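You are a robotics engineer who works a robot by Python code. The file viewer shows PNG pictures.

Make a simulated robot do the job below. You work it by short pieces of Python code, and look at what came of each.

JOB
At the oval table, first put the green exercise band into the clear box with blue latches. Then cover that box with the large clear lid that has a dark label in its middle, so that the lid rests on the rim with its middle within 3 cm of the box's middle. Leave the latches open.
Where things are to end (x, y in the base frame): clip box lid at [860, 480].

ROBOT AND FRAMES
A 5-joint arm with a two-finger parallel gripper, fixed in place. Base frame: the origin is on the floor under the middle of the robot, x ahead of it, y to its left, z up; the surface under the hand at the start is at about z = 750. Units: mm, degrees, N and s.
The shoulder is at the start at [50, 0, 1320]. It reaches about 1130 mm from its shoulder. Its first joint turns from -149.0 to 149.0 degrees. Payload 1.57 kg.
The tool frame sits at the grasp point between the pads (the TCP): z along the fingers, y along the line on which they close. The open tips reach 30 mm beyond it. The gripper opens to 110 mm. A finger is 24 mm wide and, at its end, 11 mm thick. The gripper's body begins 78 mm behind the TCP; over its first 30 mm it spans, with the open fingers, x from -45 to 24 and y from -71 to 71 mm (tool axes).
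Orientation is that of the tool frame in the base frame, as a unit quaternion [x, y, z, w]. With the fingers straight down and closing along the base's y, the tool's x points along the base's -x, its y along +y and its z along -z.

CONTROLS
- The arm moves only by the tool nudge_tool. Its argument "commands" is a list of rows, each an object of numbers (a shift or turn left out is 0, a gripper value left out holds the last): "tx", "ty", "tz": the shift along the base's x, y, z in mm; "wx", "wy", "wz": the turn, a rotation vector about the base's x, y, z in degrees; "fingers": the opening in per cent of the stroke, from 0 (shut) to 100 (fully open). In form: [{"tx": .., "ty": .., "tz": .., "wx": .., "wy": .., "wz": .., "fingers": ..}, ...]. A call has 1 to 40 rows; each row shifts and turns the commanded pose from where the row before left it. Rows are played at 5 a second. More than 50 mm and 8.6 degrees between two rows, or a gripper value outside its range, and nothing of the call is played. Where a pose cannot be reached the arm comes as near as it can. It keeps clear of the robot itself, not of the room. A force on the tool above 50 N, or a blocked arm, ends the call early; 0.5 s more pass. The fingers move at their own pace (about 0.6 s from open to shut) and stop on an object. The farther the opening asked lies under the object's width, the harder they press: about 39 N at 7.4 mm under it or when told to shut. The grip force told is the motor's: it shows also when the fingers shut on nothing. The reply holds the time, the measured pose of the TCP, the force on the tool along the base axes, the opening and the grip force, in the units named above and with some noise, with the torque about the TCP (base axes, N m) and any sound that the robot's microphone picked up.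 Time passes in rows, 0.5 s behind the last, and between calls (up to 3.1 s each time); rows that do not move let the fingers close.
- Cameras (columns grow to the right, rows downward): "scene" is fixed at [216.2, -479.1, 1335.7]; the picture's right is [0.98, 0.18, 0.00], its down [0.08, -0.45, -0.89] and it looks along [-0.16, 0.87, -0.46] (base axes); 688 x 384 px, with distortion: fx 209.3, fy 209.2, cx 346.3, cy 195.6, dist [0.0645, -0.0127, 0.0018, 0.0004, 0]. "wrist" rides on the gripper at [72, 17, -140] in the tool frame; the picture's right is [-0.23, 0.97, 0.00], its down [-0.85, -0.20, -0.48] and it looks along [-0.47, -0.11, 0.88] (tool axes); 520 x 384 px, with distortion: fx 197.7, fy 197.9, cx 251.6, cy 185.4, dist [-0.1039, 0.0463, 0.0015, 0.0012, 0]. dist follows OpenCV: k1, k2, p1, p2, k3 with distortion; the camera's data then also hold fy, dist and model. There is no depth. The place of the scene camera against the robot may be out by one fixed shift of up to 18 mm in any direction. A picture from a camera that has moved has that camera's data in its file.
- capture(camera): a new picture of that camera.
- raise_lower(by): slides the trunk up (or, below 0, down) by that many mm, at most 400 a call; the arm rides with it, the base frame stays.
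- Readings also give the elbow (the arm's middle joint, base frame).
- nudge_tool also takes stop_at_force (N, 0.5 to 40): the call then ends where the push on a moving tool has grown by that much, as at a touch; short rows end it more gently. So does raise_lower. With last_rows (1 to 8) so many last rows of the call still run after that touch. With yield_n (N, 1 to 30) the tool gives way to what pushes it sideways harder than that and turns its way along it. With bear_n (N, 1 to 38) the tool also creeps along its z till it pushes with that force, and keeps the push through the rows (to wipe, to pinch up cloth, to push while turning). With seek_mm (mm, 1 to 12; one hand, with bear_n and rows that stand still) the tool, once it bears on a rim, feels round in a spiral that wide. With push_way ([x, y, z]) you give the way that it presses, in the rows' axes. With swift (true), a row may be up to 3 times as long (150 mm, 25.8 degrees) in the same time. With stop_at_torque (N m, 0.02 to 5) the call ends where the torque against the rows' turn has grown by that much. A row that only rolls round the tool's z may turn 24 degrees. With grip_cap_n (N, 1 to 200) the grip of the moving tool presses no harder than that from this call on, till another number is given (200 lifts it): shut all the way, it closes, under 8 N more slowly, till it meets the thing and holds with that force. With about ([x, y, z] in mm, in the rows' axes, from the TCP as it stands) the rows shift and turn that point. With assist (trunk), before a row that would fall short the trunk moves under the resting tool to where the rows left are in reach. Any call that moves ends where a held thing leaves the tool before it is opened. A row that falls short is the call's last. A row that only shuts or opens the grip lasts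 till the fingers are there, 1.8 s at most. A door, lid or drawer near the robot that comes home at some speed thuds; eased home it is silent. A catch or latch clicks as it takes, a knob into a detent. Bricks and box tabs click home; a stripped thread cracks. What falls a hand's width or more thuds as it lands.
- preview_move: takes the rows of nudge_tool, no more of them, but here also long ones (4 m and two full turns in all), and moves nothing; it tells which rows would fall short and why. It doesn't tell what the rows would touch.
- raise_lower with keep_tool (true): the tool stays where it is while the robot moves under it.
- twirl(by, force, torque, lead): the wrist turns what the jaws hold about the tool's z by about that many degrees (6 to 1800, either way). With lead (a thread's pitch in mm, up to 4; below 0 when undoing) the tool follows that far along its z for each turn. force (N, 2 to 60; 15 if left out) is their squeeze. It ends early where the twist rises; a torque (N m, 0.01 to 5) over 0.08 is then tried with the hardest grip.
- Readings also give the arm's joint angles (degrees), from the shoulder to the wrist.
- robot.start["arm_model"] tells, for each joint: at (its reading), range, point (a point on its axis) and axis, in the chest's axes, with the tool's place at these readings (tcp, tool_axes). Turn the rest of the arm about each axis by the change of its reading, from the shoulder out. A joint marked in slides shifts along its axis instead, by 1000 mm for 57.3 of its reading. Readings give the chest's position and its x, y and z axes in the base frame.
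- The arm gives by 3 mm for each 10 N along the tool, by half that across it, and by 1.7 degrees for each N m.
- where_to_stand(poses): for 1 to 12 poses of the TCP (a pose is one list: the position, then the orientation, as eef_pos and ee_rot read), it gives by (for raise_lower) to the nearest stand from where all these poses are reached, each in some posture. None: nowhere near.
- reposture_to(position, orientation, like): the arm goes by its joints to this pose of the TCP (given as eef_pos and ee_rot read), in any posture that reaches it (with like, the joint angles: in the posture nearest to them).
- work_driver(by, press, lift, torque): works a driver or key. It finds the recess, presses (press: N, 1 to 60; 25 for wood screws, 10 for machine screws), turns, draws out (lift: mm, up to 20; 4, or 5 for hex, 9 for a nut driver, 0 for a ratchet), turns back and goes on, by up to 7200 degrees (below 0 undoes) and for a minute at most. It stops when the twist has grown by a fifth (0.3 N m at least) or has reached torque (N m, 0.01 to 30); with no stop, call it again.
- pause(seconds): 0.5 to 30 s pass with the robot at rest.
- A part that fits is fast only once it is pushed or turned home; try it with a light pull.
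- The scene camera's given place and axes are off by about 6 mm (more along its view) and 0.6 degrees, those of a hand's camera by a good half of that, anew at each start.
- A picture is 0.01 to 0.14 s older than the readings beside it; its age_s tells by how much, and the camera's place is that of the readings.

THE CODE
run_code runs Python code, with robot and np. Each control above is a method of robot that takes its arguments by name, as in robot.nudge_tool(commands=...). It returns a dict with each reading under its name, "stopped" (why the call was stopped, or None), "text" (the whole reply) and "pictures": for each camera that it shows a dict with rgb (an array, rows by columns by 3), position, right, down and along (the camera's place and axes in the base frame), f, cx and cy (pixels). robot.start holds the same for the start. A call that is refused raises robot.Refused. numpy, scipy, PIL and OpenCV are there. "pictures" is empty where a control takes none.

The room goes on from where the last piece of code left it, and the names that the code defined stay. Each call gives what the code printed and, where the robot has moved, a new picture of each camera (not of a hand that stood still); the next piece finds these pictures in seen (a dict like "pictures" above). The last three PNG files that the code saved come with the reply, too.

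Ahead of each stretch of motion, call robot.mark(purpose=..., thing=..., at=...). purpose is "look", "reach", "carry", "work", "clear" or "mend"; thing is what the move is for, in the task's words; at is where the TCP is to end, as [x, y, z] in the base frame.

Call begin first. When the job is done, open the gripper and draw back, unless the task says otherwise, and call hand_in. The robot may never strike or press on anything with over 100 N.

Request:
begin()

```text
The code runs in /workdir/runs/start0.
t: 0.0
eef_pos: [679.6, -38.1, 1081.7]
ee_rot: [0.0, 1.0, 0.0, 0.0]
wrist_force: [0.3, -0.3, -0.9]
torque: [0.06, 0.0, 0.06]
grip_width: 110.0
gripper_force: 0.1
joint angles: [3.4, 0.0, 0.0, 6.3, 0.0, -89.9, -3.4]
elbow: [578.7, -33.0, 1322.8]
trunk travel left (down, up): [-815.0, 155.0]
chest position: [-0.4, -0.8, 1320.5]
chest axes: [[1.0, -0.0002, -0.0001], [0.0002, 1.0, 0.0], [0.0001, 0.0, 1.0]]
at 0 s; pictures: scene, wrist
```

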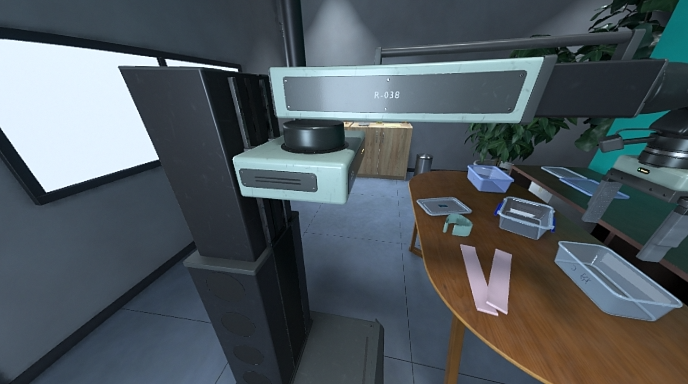

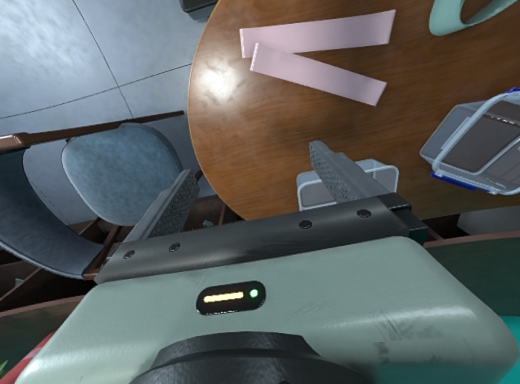

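```python
import json, cv2
from PIL import Image
s=robot.start
for k,v in s.items():
    if k!='pictures': print(k, v)
for c,p in s['pictures'].items():
    print(c,{k:(v if k!='rgb' else v.shape) for k,v in p.items()})
im=Image.fromarray(s['pictures']['scene']['rgb'])
im.crop((400,140,688,340)).resize((1440,1000),Image.LANCZOS).save('a.png')
Image.fromarray(s['pictures']['wrist']['rgb']).resize((1560,1152),Image.LANCZOS).save('b.png')
```

```text
stopped None
text t: 0.0
eef_pos: [679.6, -38.1, 1081.7]
ee_rot: [0.0, 1.0, 0.0, 0.0]
wrist_force: [0.3, -0.3, -0.9]
torque: [0.06, 0.0, 0.06]
grip_width: 110.0
gripper_force: 0.1
joint angles: [3.4, 0.0, 0.0, 6.3, 0.0, -89.9, -3.4]
elbow: [578.7, -33.0, 1322.8]
trunk travel left (down, up): [-815.0, 155.0]
chest position: [-0.4, -0.8, 1320.5]
chest axes: [[1.0, -0.0002, -0.0001], [0.0002, 1.0, 0.0], [0.0001, 0.0, 1.0]]
t 0.0
eef_pos [679.6, -38.1, 1081.7]
ee_rot [0.0, 1.0, 0.0, 0.0]
wrist_force [0.3, -0.3, -0.9]
torque [0.06, 0.0, 0.06]
grip_width 110.0
gripper_force 0.1
joint angles [3.4, 0.0, 0.0, 6.3, 0.0, -89.9, -3.4]
elbow [578.7, -33.0, 1322.8]
trunk travel left (down, up) [-815.0, 155.0]
chest position [-0.4, -0.8, 1320.5]
chest axes [[1.0, -0.0002, -0.0001], [0.0002, 1.0, 0.0], [0.0001, 0.0, 1.0]]
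arm_model {'at': [3.44, 0.01, 0.0, 6.31, -0.02, -89.95, -3.41], 'range': [[-147.0, 147.0], [0.0, 0.0], [0.0, 0.0], [0.0, 22.0], [-164.0, 164.0], [-115.0, 115.0], [-172.0, 172.0]], 'point': [[49.9, 0.0, -109.8], [49.9, 0.0, 0.2], [449.2, -24.0, 0.2], [579.1, -31.8, 0.2], [579.1, -31.8, 0.2], [678.9, -37.8, 0.2], [679.0, -37.8, -64.8]], 'axis': [[0.0001, 0.0, -1.0], [0.0, 0.0, 0.0], [0.0, 0.0, 0.0], [0.9982, -0.0599, 0.0001], [0.9982, -0.0599, 0.0001], [-0.0599, -0.9982, 0.0003], [0.001, -0.0004, -1.0]], 'slides': [False, False, False, True, False, False, False], 'tcp': [679.2, -37.9, -237.8], 'tool_axes': [[-1.0, 0.0005, -0.001], [0.0005, 1.0, -0.0004], [0.001, -0.0004, -1.0]]}
scene {'position': array([ 216.2, -479.1, 1335.7]), 'right': array([0.9834, 0.1813, 0.    ]), 'down': array([ 0.083 , -0.4503, -0.889 ]), 'along': array([-0.1612,  0.8743, -0.4579]), 'f': 209.3, 'cx': 346.3, 'cy': 195.6, 'fy': 209.2, 'dist': array([ 0.0645, -0.0127,  0.0018,  0.0004,  0.    ]), 'model': 'radial', 'age_s': 0.025, 'rgb': (384, 688, 3)}
wrist {'position': array([ 607.3,  -21.3, 1220.4]), 'right': array([ 2.265e-01,  9.740e-01, -6.000e-04]), 'down': array([ 0.8544, -0.1984,  0.4803]), 'along': array([ 0.4677, -0.1093, -0.8771]), 'f': 197.7, 'cx': 251.6, 'cy': 185.4, 'fy': 197.9, 'dist': array([-0.1039,  0.0463,  0.0015,  0.0012,  0.    ]), 'model': 'radial', 'age_s': 0.046, 'rgb': (384, 520, 3)}
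at 0 s; pictures: a.png, b.png
```

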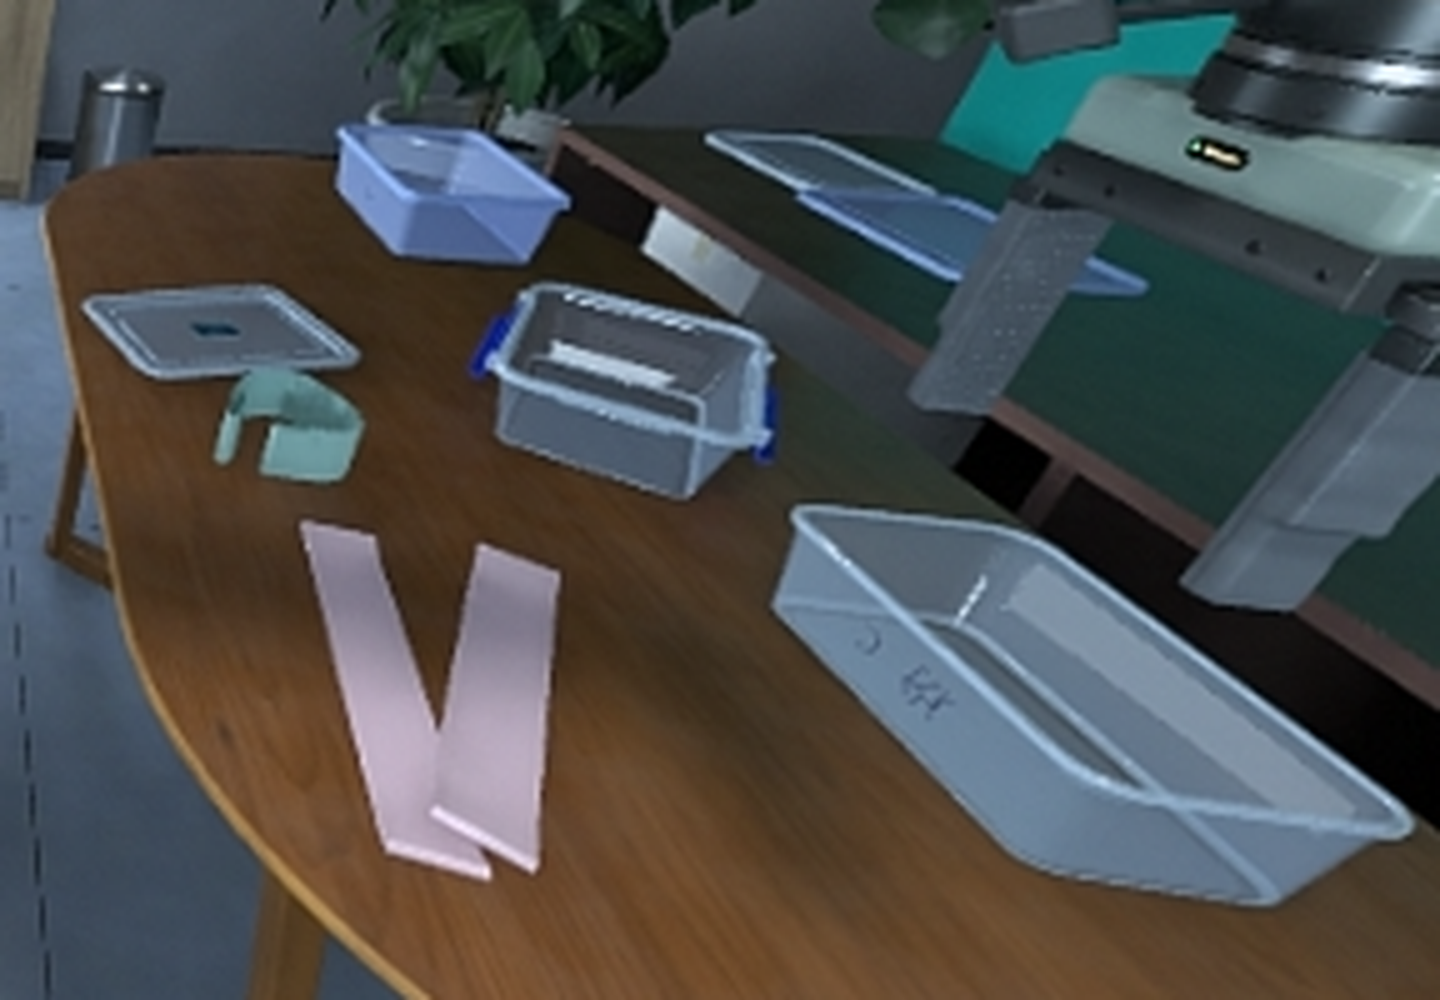

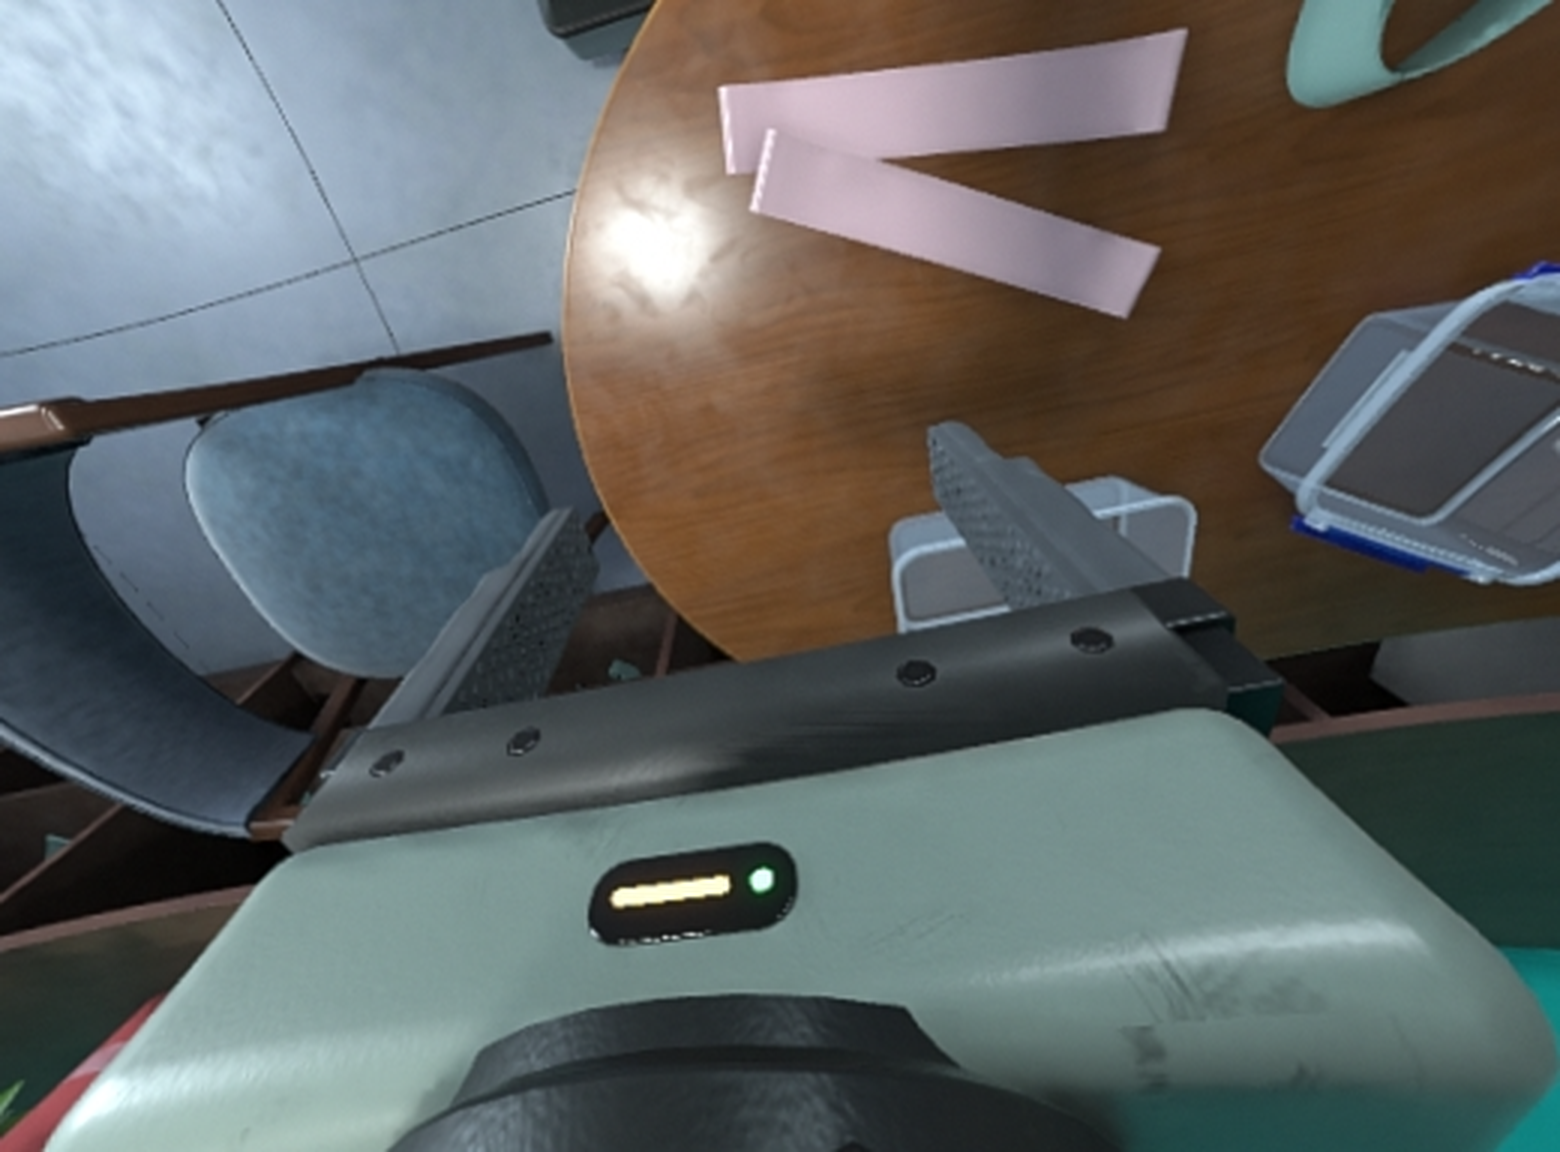

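```python
from scipy.spatial.transform import Rotation as Rot
def KD(p):
    return np.array([[p['f'],0,p['cx']],[0,p.get('fy',p['f']),p['cy']],[0,0,1]]), np.array(p['dist'],float)
def RM(p): return np.array([p['right'],p['down'],p['along']],float)
def ray(p,u,v):
    K,D=KD(p)
    n=cv2.undistortPointsIter(np.array([[[u,v]]],float),K,D,None,None,(cv2.TERM_CRITERIA_COUNT|cv2.TERM_CRITERIA_EPS,100,1e-9))[0,0]
    d=RM(p).T@np.array([n[0],n[1],1.]); return np.array(p['position'],float),d/np.linalg.norm(d)
def onz(p,u,v,z):
    o,d=ray(p,u,v); return o+d*(z-o[2])/d[2]
def proj(p,P):
    K,D=KD(p); P=np.atleast_2d(np.array(P,float))
    c=(P-p['position'])@RM(p).T
    return cv2.projectPoints(c,np.zeros(3),np.zeros(3),K,D)[0][:,0]
def tri(obs):
    A=np.zeros((3,3));b=np.zeros(3);rs=[]
    for p,u,v in obs:
        o,d=ray(p,u,v);M=np.eye(3)-np.outer(d,d);A+=M;b+=M@o;rs.append((o,M))
    X=np.linalg.solve(A,b); return X,[round(float(np.linalg.norm(M@(X-o))),1) for o,M in rs]
def crop(p,box,sc,name,marks=None):
    im=Image.fromarray(p['rgb']).crop(box).resize(((box[2]-box[0])*sc,(box[3]-box[1])*sc),Image.BICUBIC)
    a=np.array(im)
    step=10 if sc>=6 else 20
    for u in range((box[0]//step+1)*step,box[2],step):
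        x=int((u-box[0]+.5)*sc); cv2.line(a,(x,0),(x,8),(255,255,0),1); cv2.putText(a,str(u),(x-12,20),0,0.4,(255,255,0),1)
    for v in range((box[1]//step+1)*step,box[3],step):
        y=int((v-box[1]+.5)*sc); cv2.line(a,(0,y),(8,y),(255,255,0),1); cv2.putText(a,str(v),(10,y+4),0,0.4,(255,255,0),1)
    if marks is not None:
        for (u,v) in marks: cv2.circle(a,(int((u-box[0]+.5)*sc),int((v-box[1]+.5)*sc)),2,(255,0,0),-1)
    Image.fromarray(a).save(name)
def ortho(p,z,x0,x1,y0,y1,sc,name=None):
    # top view: right = +y, down = +x
    xs=np.arange(x0,x1,1/sc);ys=np.arange(y0,y1,1/sc)
    X,Y=np.meshgrid(xs,ys,indexing='ij')
    P=np.stack([X.ravel(),Y.ravel(),np.full(X.size,z)],1)
    c=(P-p['position'])@RM(p).T
    K,D=KD(p);x=c[:,0]/c[:,2];y=c[:,1]/c[:,2];r2=x*x+y*y;k=1+D[0]*r2+D[1]*r2*r2
    u=K[0,0]*(x*k+2*D[2]*x*y+D[3]*(r2+2*x*x))+K[0,2];v=K[1,1]*(y*k+D[2]*(r2+2*y*y)+2*D[3]*x*y)+K[1,2]
    u[c[:,2]<=0]=-100
    a=cv2.remap(p['rgb'],u.reshape(X.shape).astype('f'),v.reshape(X.shape).astype('f'),cv2.INTER_CUBIC)
    for xx in range(int(np.ceil(x0/50)*50),x1,50):
        for yy in range(int(np.ceil(y0/50)*50),y1,50):
            cv2.drawMarker(a,(int((yy-y0)*sc),int((xx-x0)*sc)),(255,255,0),cv2.MARKER_CROSS,7,1)
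        cv2.putText(a,str(xx),(0,int((xx-x0)*sc)+4),0,0.45,(255,255,0),1)
    for yy in range(int(np.ceil(y0/50)*50),y1,50): cv2.putText(a,str(yy),(int((yy-y0)*sc)-12,12),0,0.45,(255,255,0),1)
    if name: Image.fromarray(a).save(name)
    return a
np.set_printoptions(precision=1,suppress=True)
S0=s['pictures']['scene'];W0=s['pictures']['wrist']
# average several scene pictures to cut the grain
ims=[robot.capture(camera='scene')['pictures']['scene']['rgb'].astype(float) for i in range(8)]
S0=dict(S0);S0['rgb']=np.clip(np.mean(ims,0),0,255).astype('uint8')
crop(S0,(405,185,485,245),16,'a.png')
crop(S0,(485,185,565,245),16,'b.png')
ortho(S0,750,350,1150,-100,1000,1.2,'c.png')
for a,b in [((400+302/5,140+522/5),(1187/3,30/3)),((400+376/5,140+537/5),(1166/3,130/3)),((400+480/5,140+543/5),(1161/3,248/3)),((400+560/5,140+572/5),(1127/3,318/3)),((400+537/5,140+870/5),(751/3,210/3)),((400+490/5,140+878/5),(729/3,175/3)),((400+386/5,140+850/5),(719/3,88/3))]:
    print(tri([(S0,a[0]-.5,a[1]-.5),(W0,b[0]-.5,b[1]-.5)]))
```

```text
(array([547.3, 265.6, 765.9]), [6.1, 6.1])
(array([596.3, 257.3, 768.2]), [4.6, 4.6])
(array([665.6, 255.9, 776. ]), [5.1, 5.1])
(array([708.2, 233.7, 776.3]), [4.8, 4.8])
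(array([584.2, -18.4, 769.8]), [3.6, 3.6])
(array([559.5, -27.2, 766.9]), [4.4, 4.4])
(array([510.6, -21.5, 766.1]), [4.6, 4.6])
at 0 s; pictures: a.png, b.png, c.png
```

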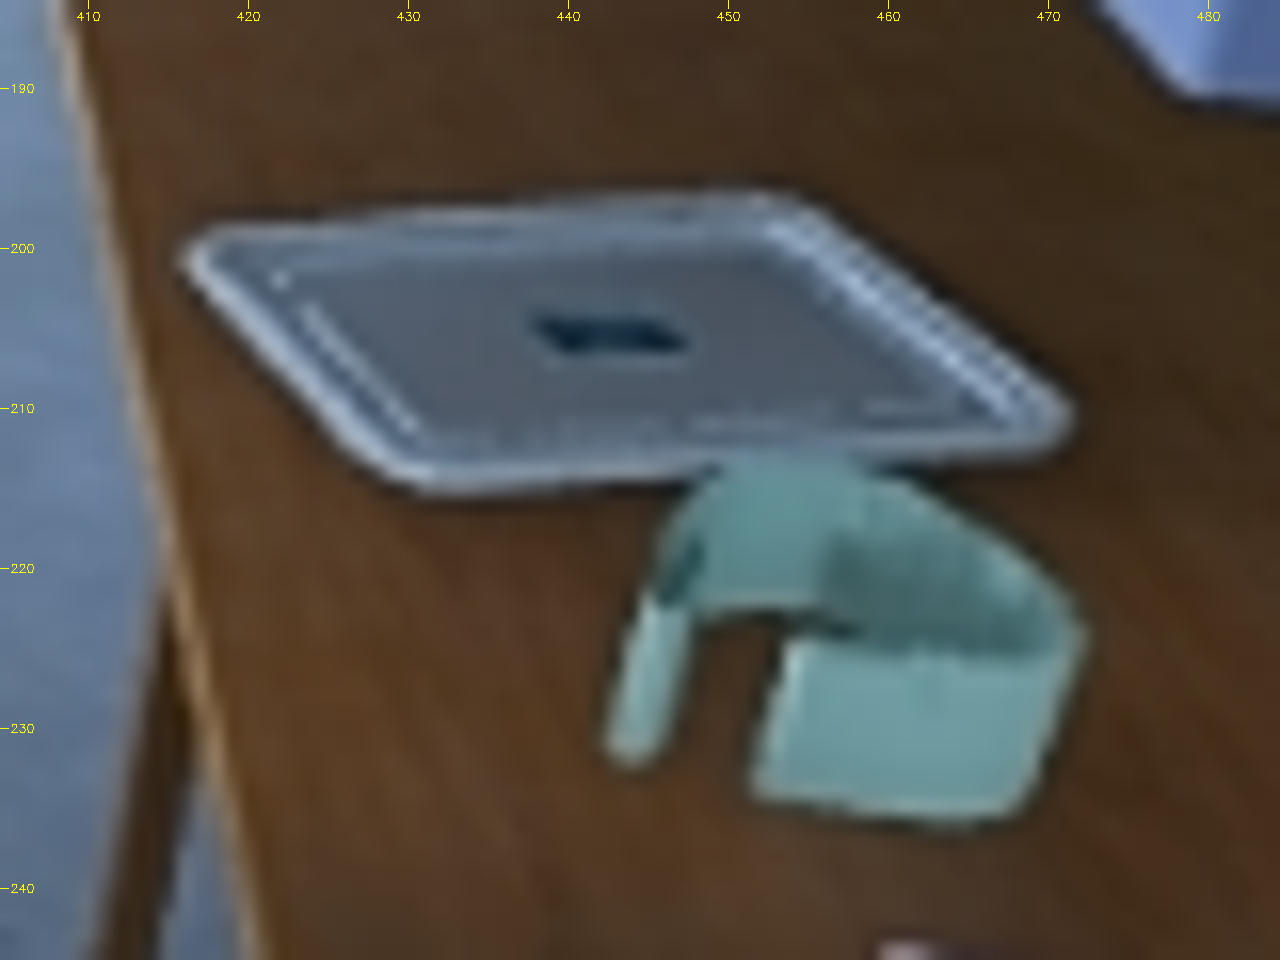

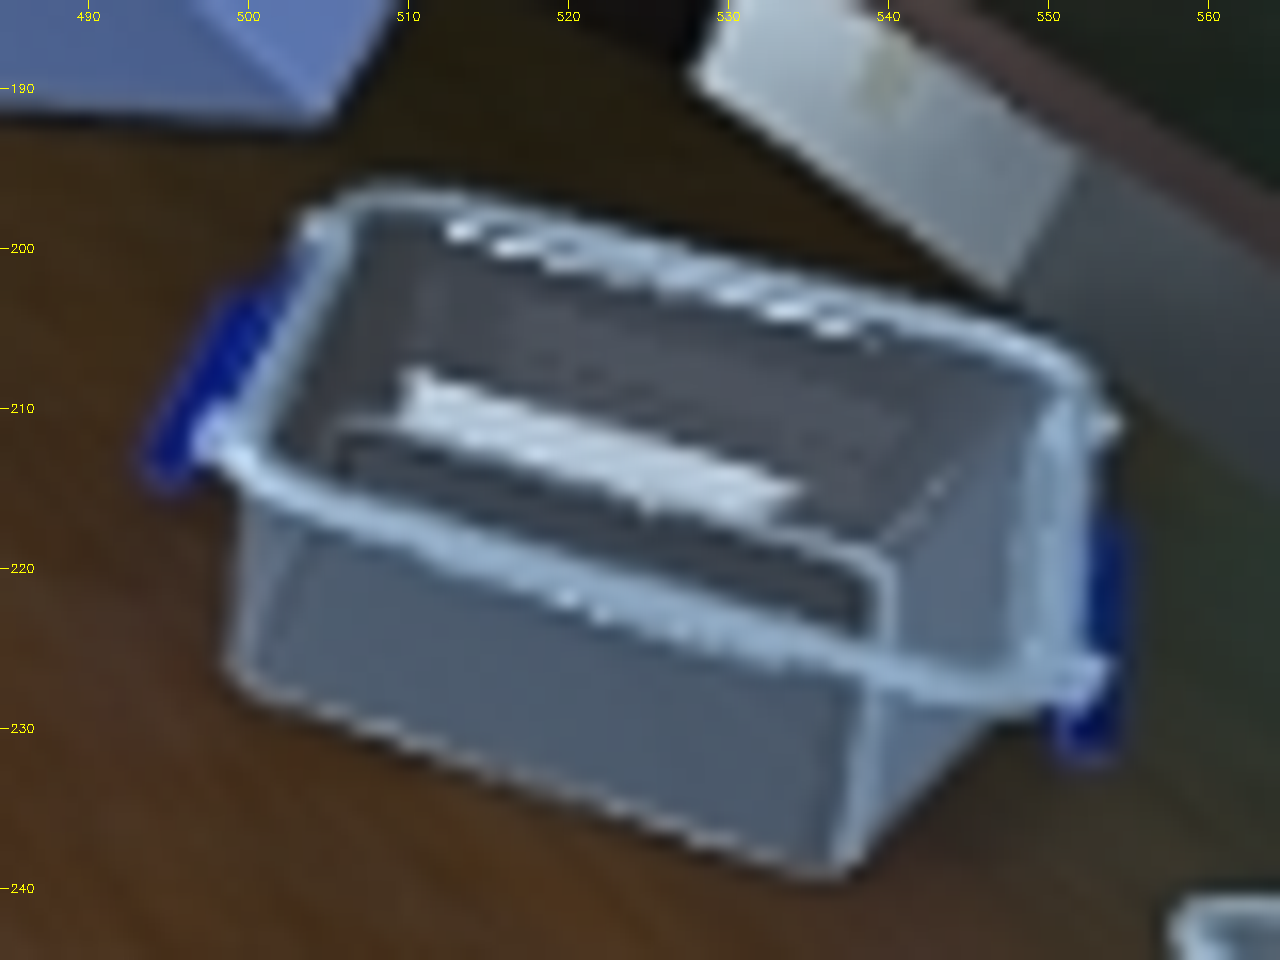

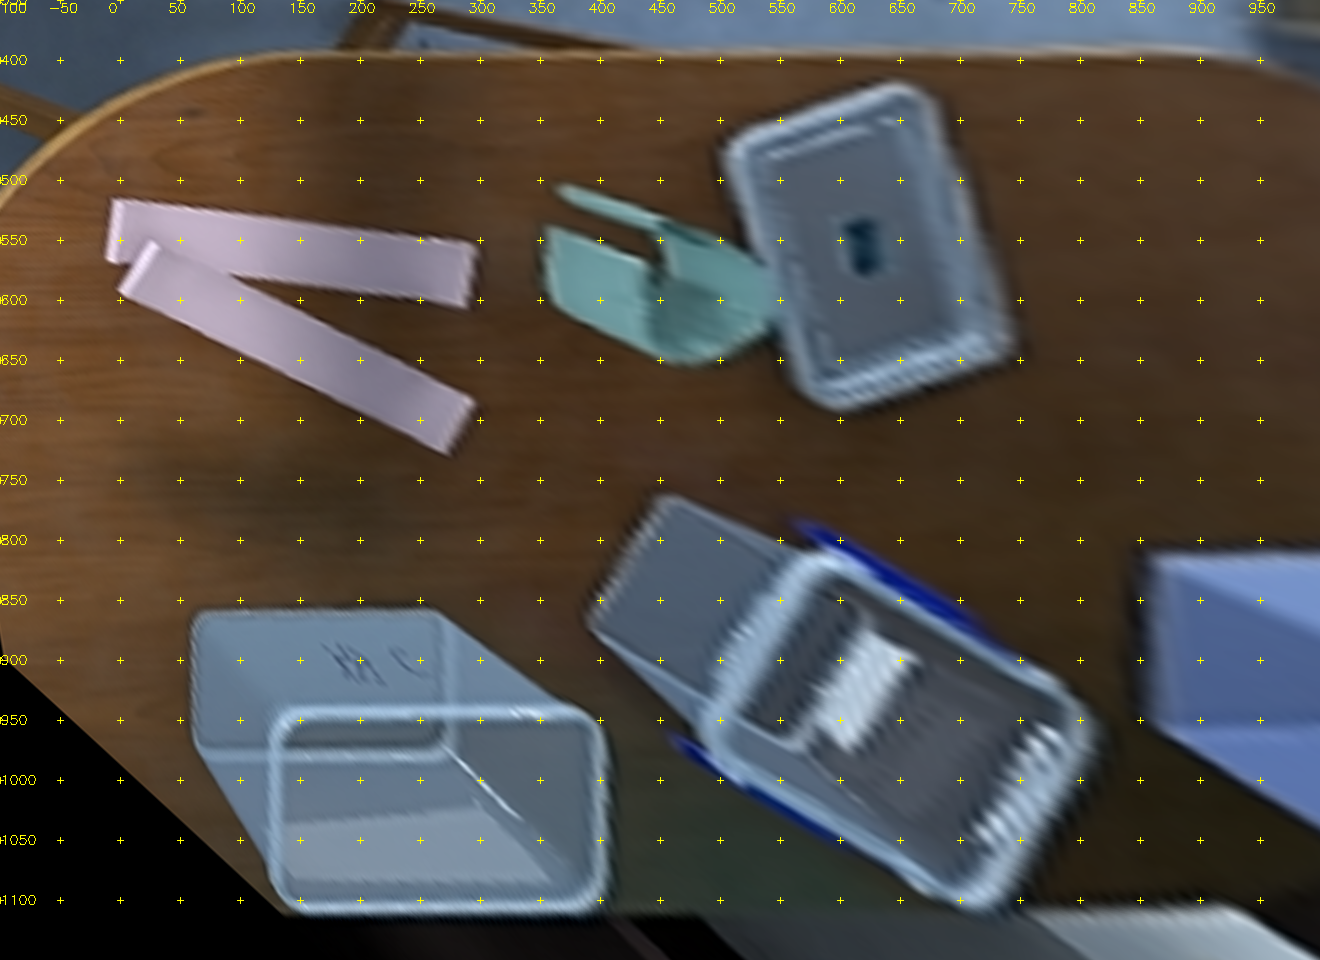

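```python
def cap(c,n=6):
    ps=[robot.capture(camera=c)['pictures'][c] for i in range(n)]
    p=dict(ps[-1]);p['rgb']=np.clip(np.mean([q['rgb'].astype(float) for q in ps],0),0,255).astype('uint8')
    for k in ['position','right','down','along']: p[k]=np.mean([q[k] for q in ps],0)
    return p
W0=cap('wrist')
ortho(W0,750,350,1150,-100,1000,1.2,'a.png')
r=robot.preview_move(commands=[dict(tx=-120,ty=420,tz=-130,wz=0)])
print(r['text'])
r=robot.preview_move(commands=[dict(tx=-120,ty=420,tz=-290,wz=0),dict(tz=150),dict(tx=300,ty=98)])
print(r['text'])
print(robot.where_to_stand(poses=[[560,400,790,0,1,0,0]])['text'])
```

```text
would fall short: row 1 (row 1: the arm can't take that pose from this posture; short by 452.0 mm and 0.0 degrees; no clear posture reaches the last pose from here; with assist the robot looks for a place from which the rows are in reach)
would fall short: row 1, 2, 3 (row 1: the arm can't take that pose from this posture; short by 523.0 mm and 0.0 degrees; no clear posture reaches the last pose from here; with assist the robot looks for a place from which the rows are in reach)
by: None
at 0 s; pictures: scene, wrist, a.png
```

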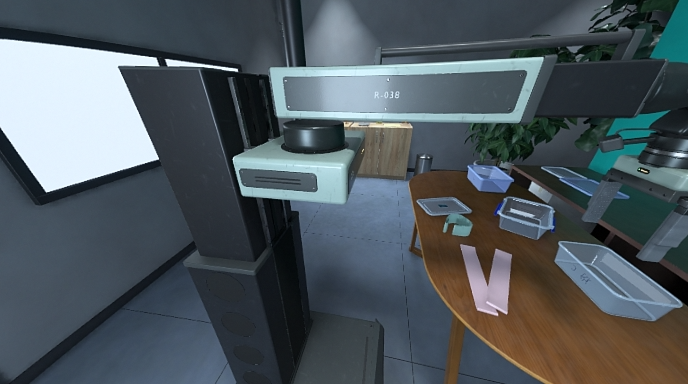

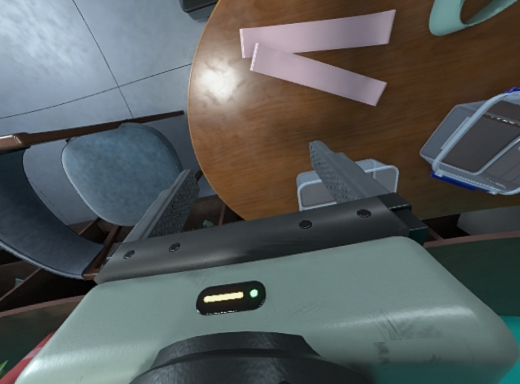

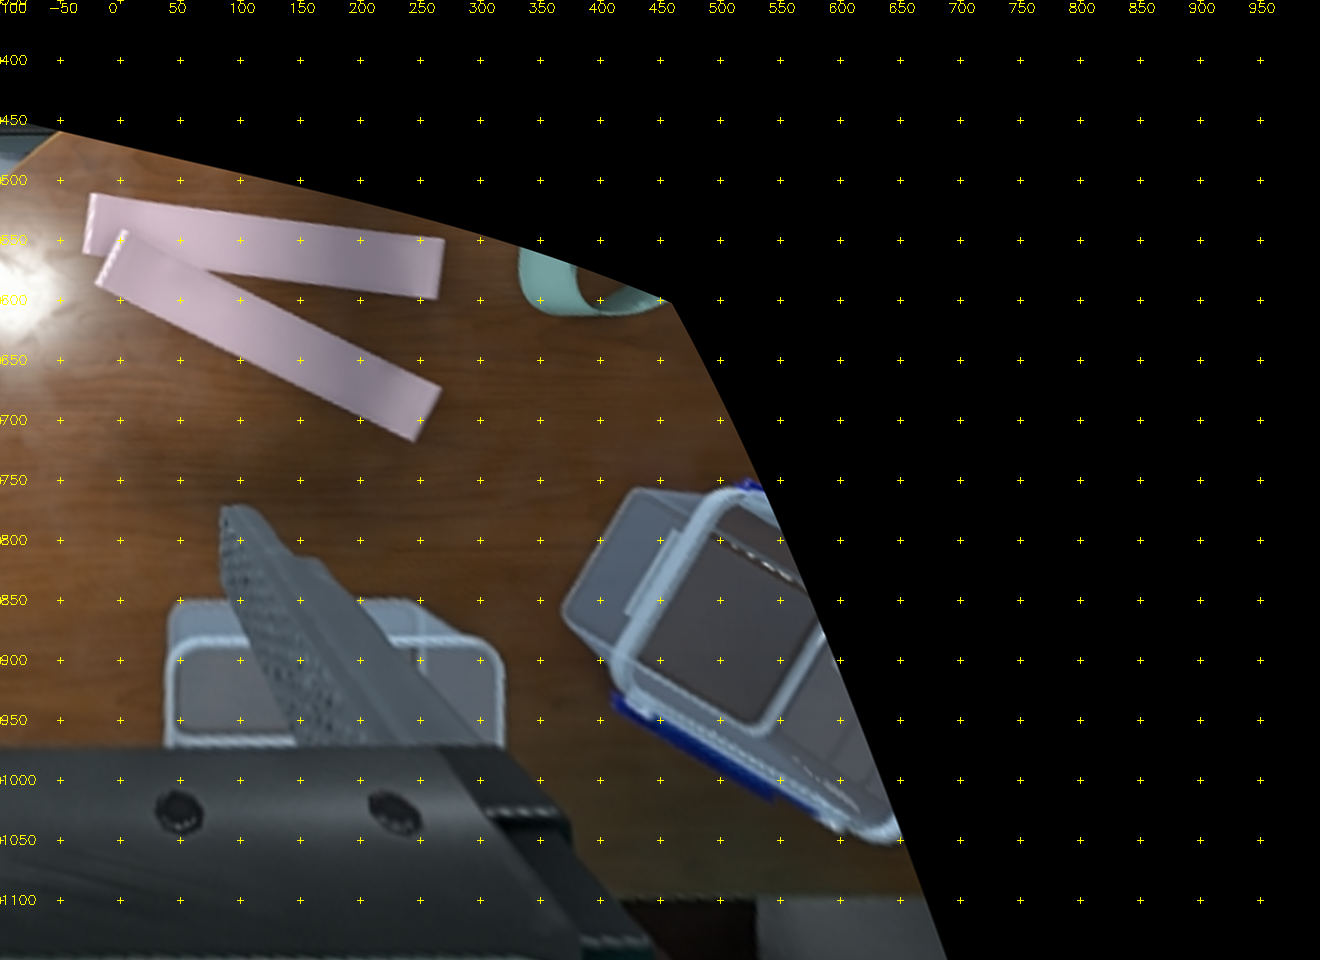

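```python
for c in [[dict(tx=-120,ty=420)],[dict(tz=-10)],[dict(tz=-30)],[dict(tz=-60)],[dict(tz=-130)],[dict(tz=-40)]*7,[dict(tz=40)],[dict(tx=-12,ty=42,tz=-13)]*10,[dict(wy=-20)],[dict(wy=-45)],[dict(wx=20)],[dict(wz=90)],[dict(tx=180,ty=518)],[dict(tx=-100)],[dict(tx=-130)]]:
    r=robot.preview_move(commands=c); print(c[0],len(c),r['text'])
for z in [1081,1000,900,850,800,790]:
    print(z,robot.where_to_stand(poses=[[560,400,z,0,1,0,0]])['text'])
```

```text
{'tx': -120, 'ty': 420} 1 every row is in reach
{'tz': -10} 1 would fall short: row 1 (row 1: the arm can't take that pose from this posture; short by 10.0 mm and 0.0 degrees; no clear posture reaches the last pose from here; with assist the robot looks for a place from which the rows are in reach)
{'tz': -30} 1 would fall short: row 1 (row 1: the arm can't take that pose from this posture; short by 30.0 mm and 0.0 degrees; no clear posture reaches the last pose from here; with assist the robot looks for a place from which the rows are in reach)
{'tz': -60} 1 would fall short: row 1 (row 1: the arm can't take that pose from this posture; short by 60.0 mm and 0.0 degrees; no clear posture reaches the last pose from here; with assist the robot looks for a place from which the rows are in reach)
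{'tz': -130} 1 would fall short: row 1 (row 1: the arm can't take that pose from this posture; short by 129.0 mm and 0.0 degrees; no clear posture reaches the last pose from here; with assist the robot looks for a place from which the rows are in reach)
{'tz': -40} 7 would fall short: row 1, 2, 3, 4, 5, 6, 7 (row 1: the arm can't take that pose from this posture; short by 39.0 mm and 0.0 degrees; no clear posture reaches the last pose from here; with assist the robot looks for a place from which the rows are in reach)
{'tz': 40} 1 would fall short: row 1 (row 1: the arm can't take that pose from this posture; short by 41.0 mm and 0.0 degrees; no clear posture reaches the last pose from here; with assist the robot looks for a place from which the rows are in reach)
{'tx': -12, 'ty': 42, 'tz': -13} 10 would fall short: row 1, 2, 3, 4, 5, 6, 7, 8, 9, 10 (row 1: the arm can't take that pose from this posture; short by 41.0 mm and 0.0 degrees; no clear posture reaches the last pose from here; with assist the robot looks for a place from which the rows are in reach)
{'wy': -20} 1 would fall short: row 1 (row 1: the arm can't take that pose from this posture; short by 1.0 mm and 14.0 degrees; no clear posture reaches the last pose from here; it does with the tool turned by [0.0, 15.0, 0.0] degrees about the base axes; with assist the robot looks for a place from which the rows are in reach)
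{'wy': -45} 1 would fall short: row 1 (row 1: the arm can't take that pose from this posture; short by 2.0 mm and 38.0 degrees; no clear posture reaches the last pose from here; with assist the robot looks for a place from which the rows are in reach)
{'wx': 20} 1 would fall short: row 1 (row 1: the arm can't take that pose from this posture; short by 1.0 mm and 14.0 degrees; no clear posture reaches the last pose from here; it does with the tool turned by [-15.0, 0.0, 0.0] degrees about the base axes; with assist the robot looks for a place from which the rows are in reach)
{'wz': 90} 1 every row is in reach
{'tx': 180, 'ty': 518} 1 would fall short: row 1 (row 1: joint 2 at its end (1 is at the shoulder); short by 57.0 mm and 0.0 degrees; no clear posture reaches the last pose from here; with assist the robot looks for a place from which the rows are in reach)
{'tx': -100} 1 every row is in reach
{'tx': -130} 1 would fall short: row 1 (row 1: joint 2 at its end (1 is at the shoulder); short by 22.0 mm and 0.0 degrees; no clear posture reaches the last pose from here; with assist the robot looks for a place from which the rows are in reach)
1081 by: 0.0
1000 by: None
900 by: None
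850 by: None
800 by: None
790 by: None
at 0 s; pictures: scene, wrist
```

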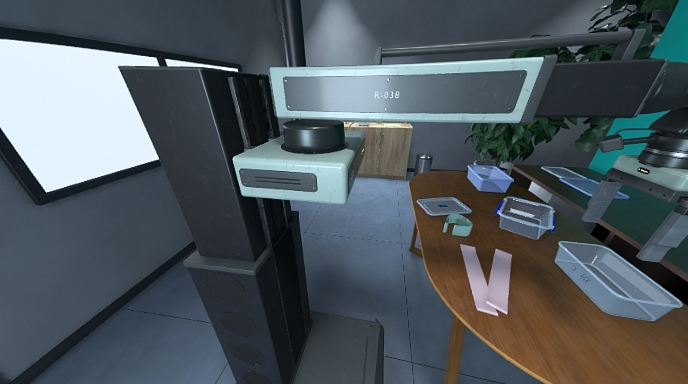

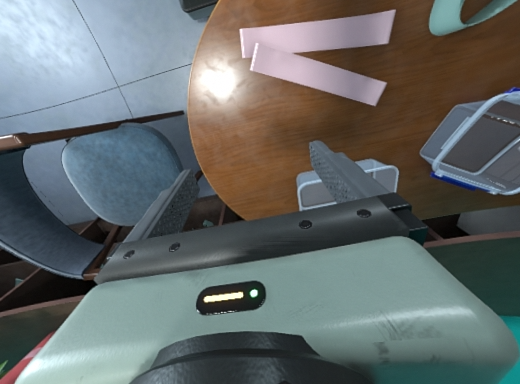

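```python
L=238.0
last=dict(s)
def brief(r):
    global last
    last=r
    print('t',r['t'],'pos',r['eef_pos'],'rot',r['ee_rot'],'F',r['wrist_force'],'T',r['torque'],'w',r['grip_width'],'gf',r['gripper_force'],'q',r['joint angles'],'chest z',r['chest position'][2],'stopped',r['stopped'])
    ex=[l for l in r['text'].split('\n') if not l.split(':')[0] in ('t','eef_pos','ee_rot','wrist_force','torque','grip_width','gripper_force','joint angles','elbow','trunk travel left (down, up)','chest position','chest axes')]
    if ex: print('  ',ex)
    return r
R0=Rot.from_quat([0,1,0,0])
def Rz(a): return Rot.from_euler('z',a,degrees=True)
def rows_to(p0,Ra,p1,Rb,f0=None,f1=None,step=42,rstep=7.5,nmin=2):
    # wrist centre stays level; smooth profile
    p0=np.array(p0,float);p1=np.array(p1,float)
    w0=p0-L*Ra.apply([0,0,1]);w1=p1-L*Rb.apply([0,0,1]);w1[2]=w0[2]
    rv=(Rb*Ra.inv()).as_rotvec()
    for n in range(nmin,41):
        v=np.minimum(1,np.minimum(np.arange(1,n+1),np.arange(n,0,-1))/2.5);ss=np.cumsum(v)/v.sum()
        rows=[];pp=p0;sp=0;ok=True
        for t in ss:
            R=Rot.from_rotvec(rv*t)*Ra;p=w0+(w1-w0)*t+L*R.apply([0,0,1]);d=p-pp;w=np.degrees(rv*(t-sp))
            if np.linalg.norm(d)>step or np.linalg.norm(w)>rstep: ok=False
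            row=dict(tx=float(d[0]),ty=float(d[1]),tz=float(d[2]),wx=float(w[0]),wy=float(w[1]),wz=float(w[2]))
            if f1 is not None: row['fingers']=float(f1 if f0 is None else f0+(f1-f0)*t)
            rows.append(row);pp=p;sp=t
        if ok: return rows
    raise Exception('too long')
rows=rows_to(s['eef_pos'],R0,[532,420,0],Rz(30)*R0,100,45)
print(len(rows),robot.preview_move(commands=rows)['text'])
robot.mark(purpose='reach',thing='green exercise band',at=[532,420,795])
brief(robot.nudge_tool(commands=rows))
W1=cap('wrist')
brief(robot.raise_lower(by=-190))
W2=cap('wrist');S2=cap('scene')
crop(W1,(0,0,520,384),3,'a.png');crop(W2,(0,0,520,384),3,'b.png')
ortho(W1,750,350,900,250,800,2,'c.png');
```

```text
14 every row is in reach
t 3.4 pos [529.9, 422.1, 1082.3] rot [-0.258, 0.966, 0.001, 0.002] F [0.0, 0.0, 0.3] T [0.01, -0.02, -0.02] w 51.0 gf 0.0 q [-41.3, 0.0, 0.0, 6.8, 0.0, -89.8, 11.3] chest z 1320.5 stopped None
   ["joints allow a turn about the tool's z of: [160.0, -180.0]"]
t 6.1 pos [530.7, 422.4, 892.8] rot [-0.258, 0.966, 0.001, 0.001] F [-0.2, 0.3, -0.4] T [0.0, 0.0, 0.01] w 51.0 gf 0.0 q [-41.3, 0.0, 0.0, 6.8, 0.0, -89.7, 11.3] chest z 1130.1 stopped None
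at 6 s; pictures: scene, wrist, a.png, b.png, c.png
```

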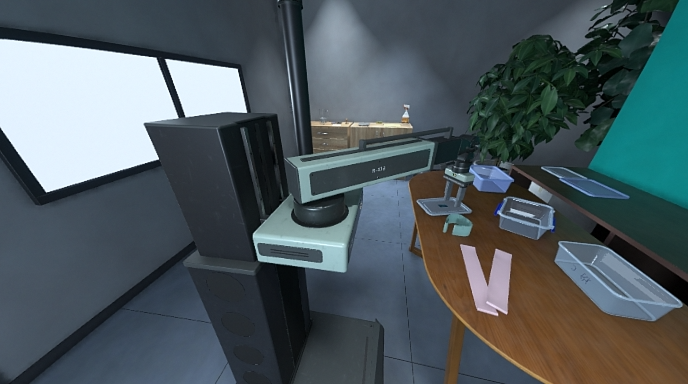

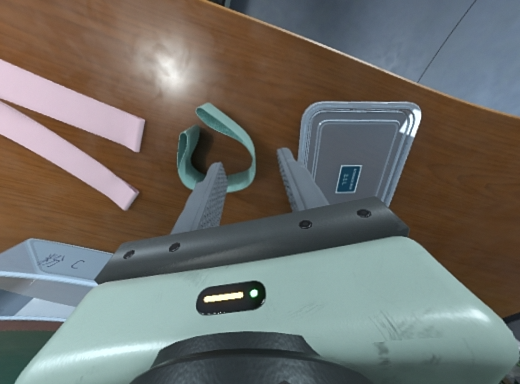

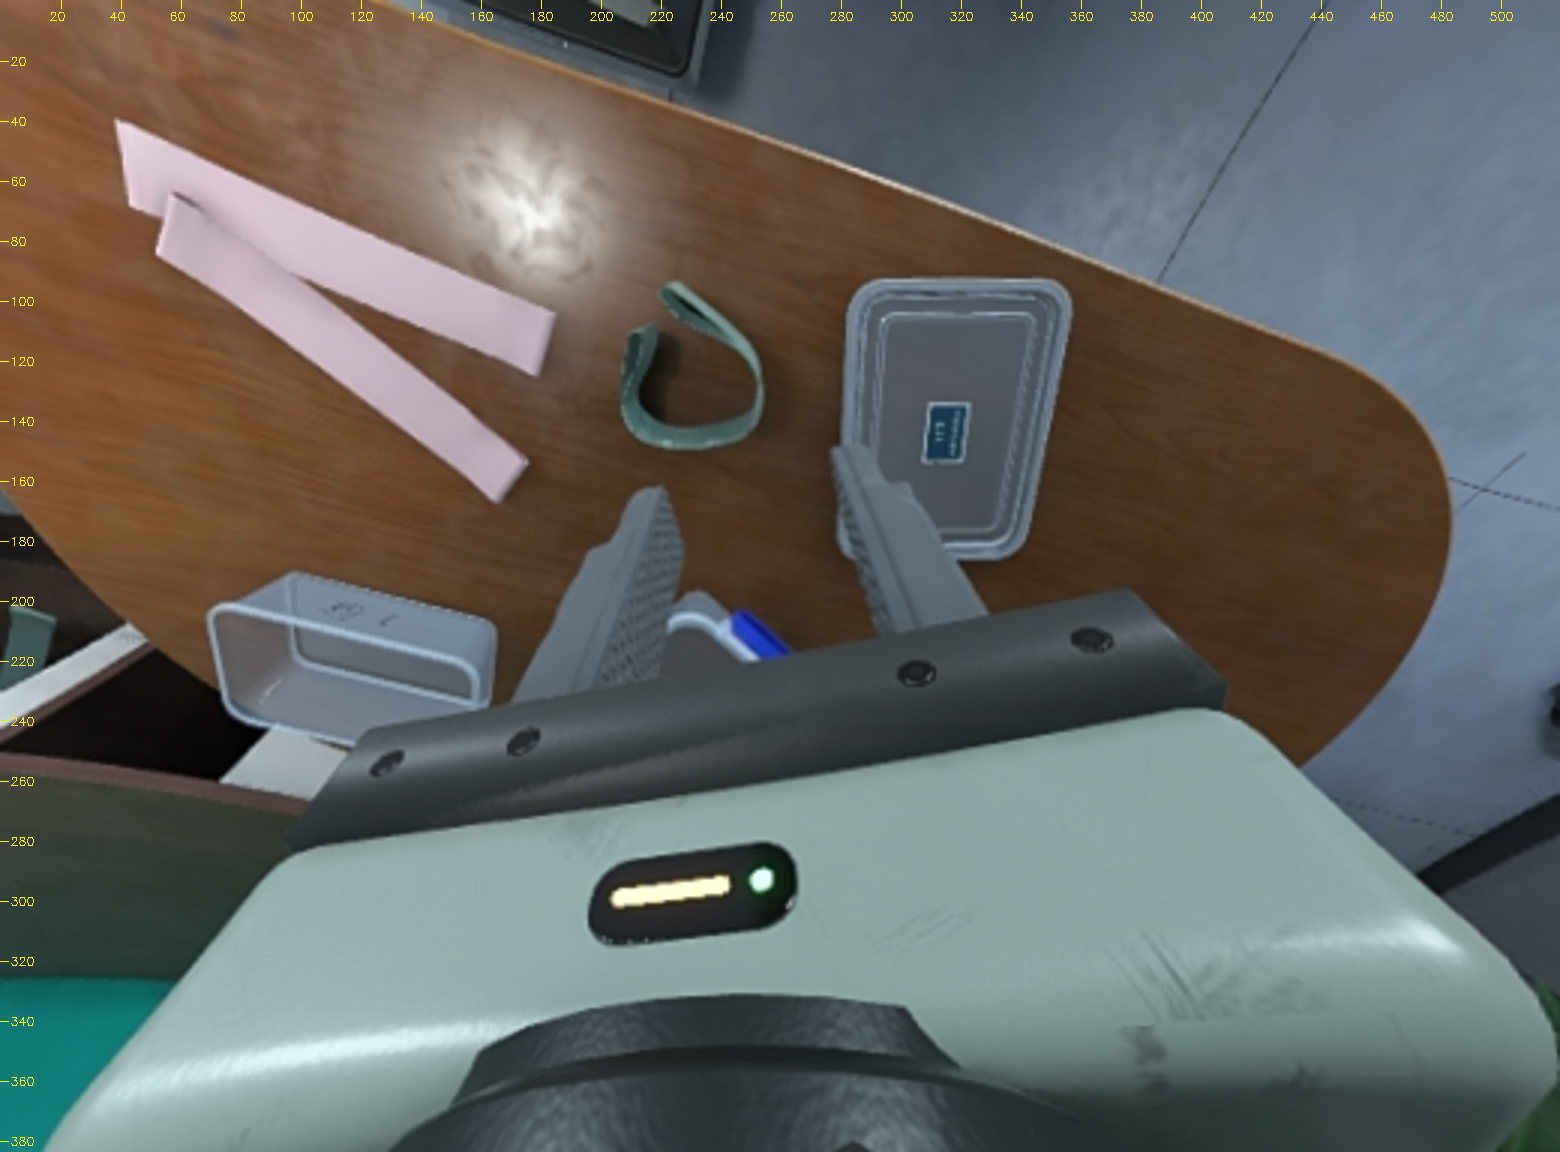

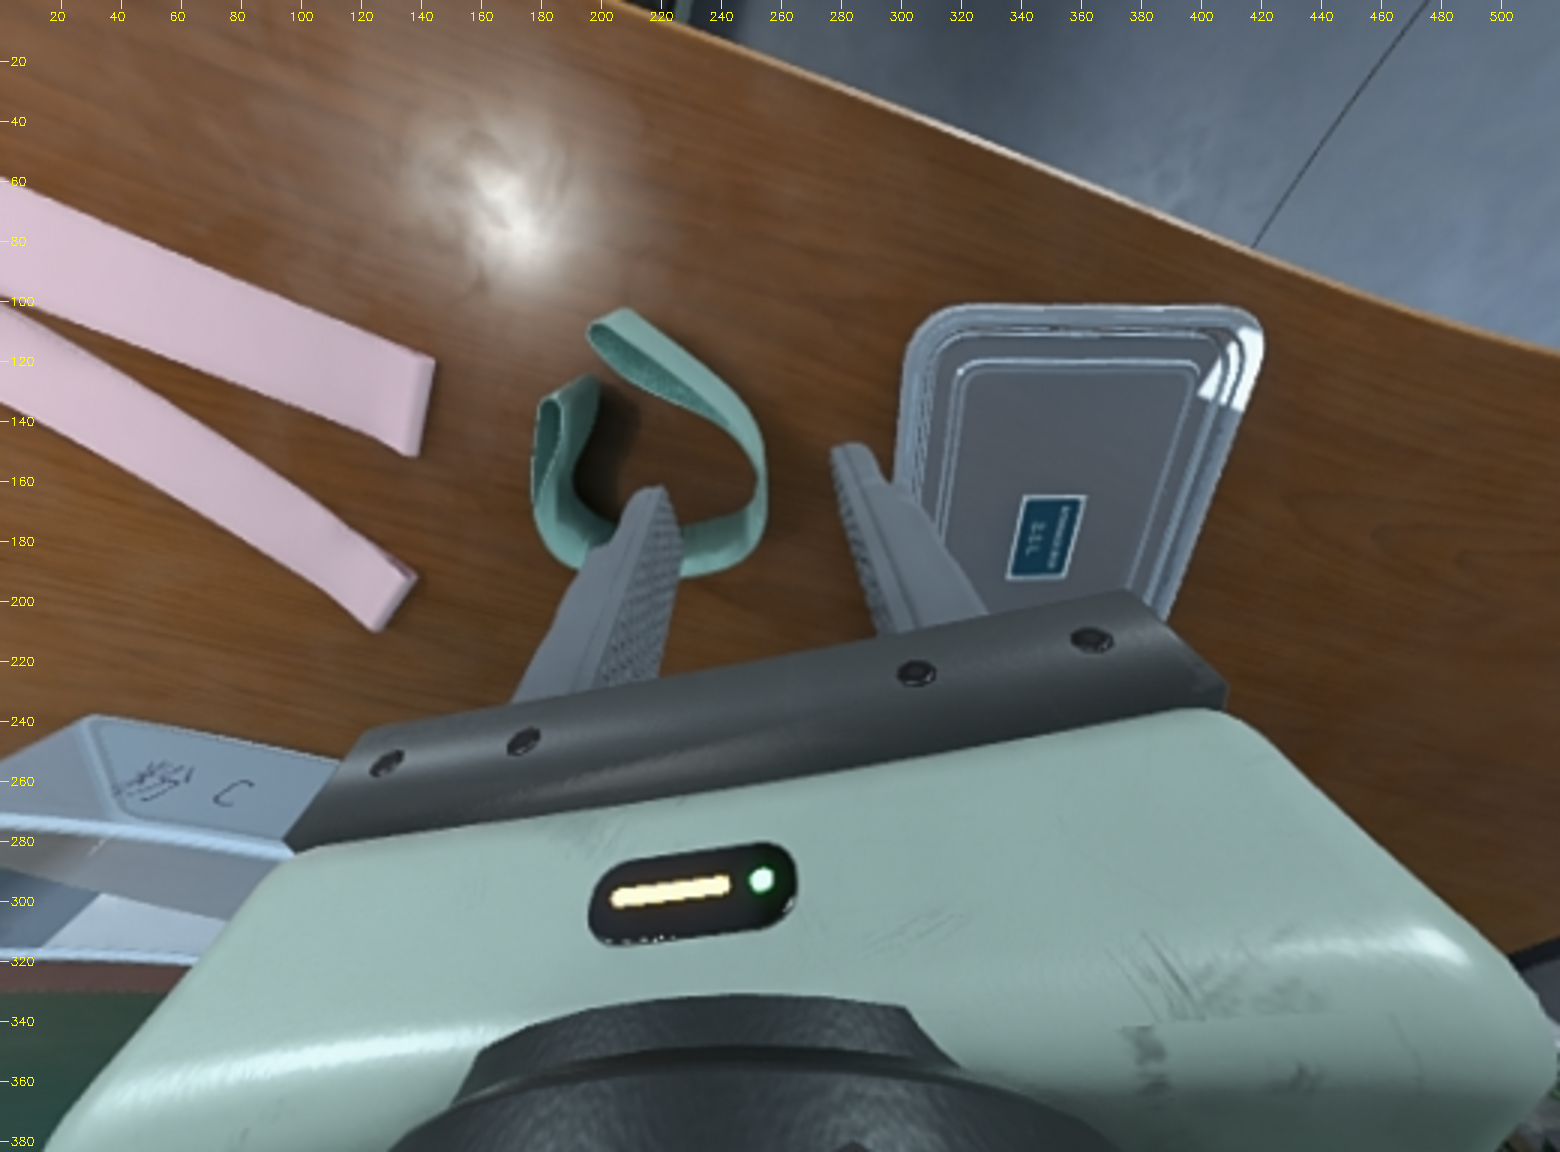

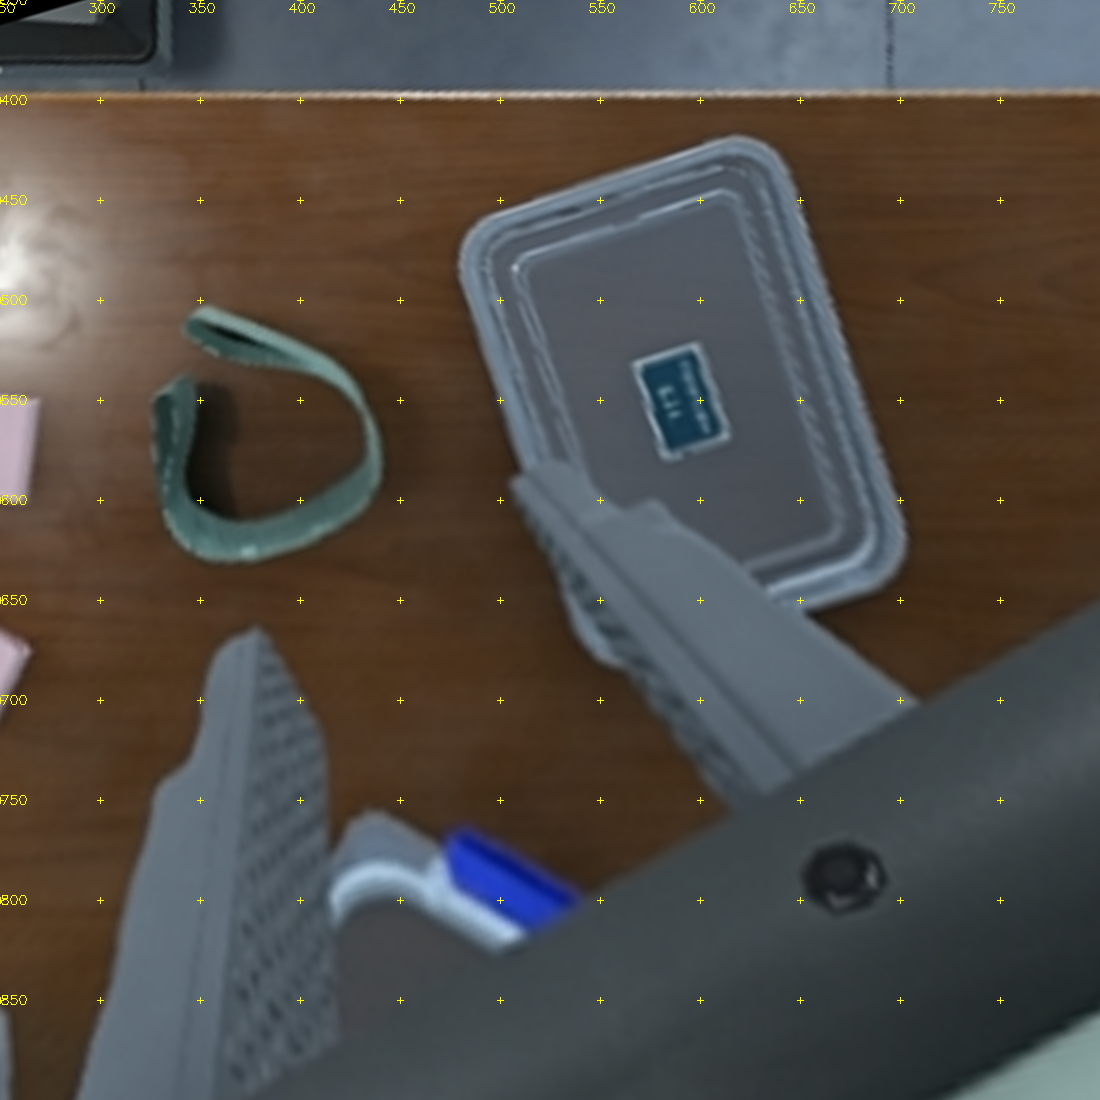

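```python
W2=cap('wrist',12)
crop(W2,(285,90,435,215),10,'a.png')
a=ortho(W2,750,470,650,300,480,4);b=ortho(W2,800,470,650,300,480,4);Image.fromarray(np.hstack([a,b])).save('b.png')
a=ortho(W2,757,380,720,450,730,3);b=ortho(W1,757,380,720,450,730,3);Image.fromarray(np.hstack([a,b])).save('c.png')
for a,b,c in [((1187/3,30/3),(555/3,314/3),(434/3,360/3)),((1166/3,130/3),(541/3,376/3),(417/3,457/3)),((1161/3,248/3),(528/3,461/3),(417/3,576/3)),((1127/3,318/3),(498/3,502/3),(378/3,632/3))]:
    print(tri([(W0,a[0]-.5,a[1]-.5),(W1,b[0]-.5,b[1]-.5),(W2,c[0]-.5,c[1]-.5)]))
```

```text
(array([549.8, 269.4, 750.5]), [0.2, 0.6, 0.5])
(array([599.8, 264.4, 750.9]), [0.9, 0.9, 1.1])
(array([672.2, 265.6, 753. ]), [0.1, 0.7, 0.6])
(array([717.5, 243.6, 753.8]), [0.9, 0.3, 1.1])
at 6 s; pictures: a.png, b.png, c.png
```

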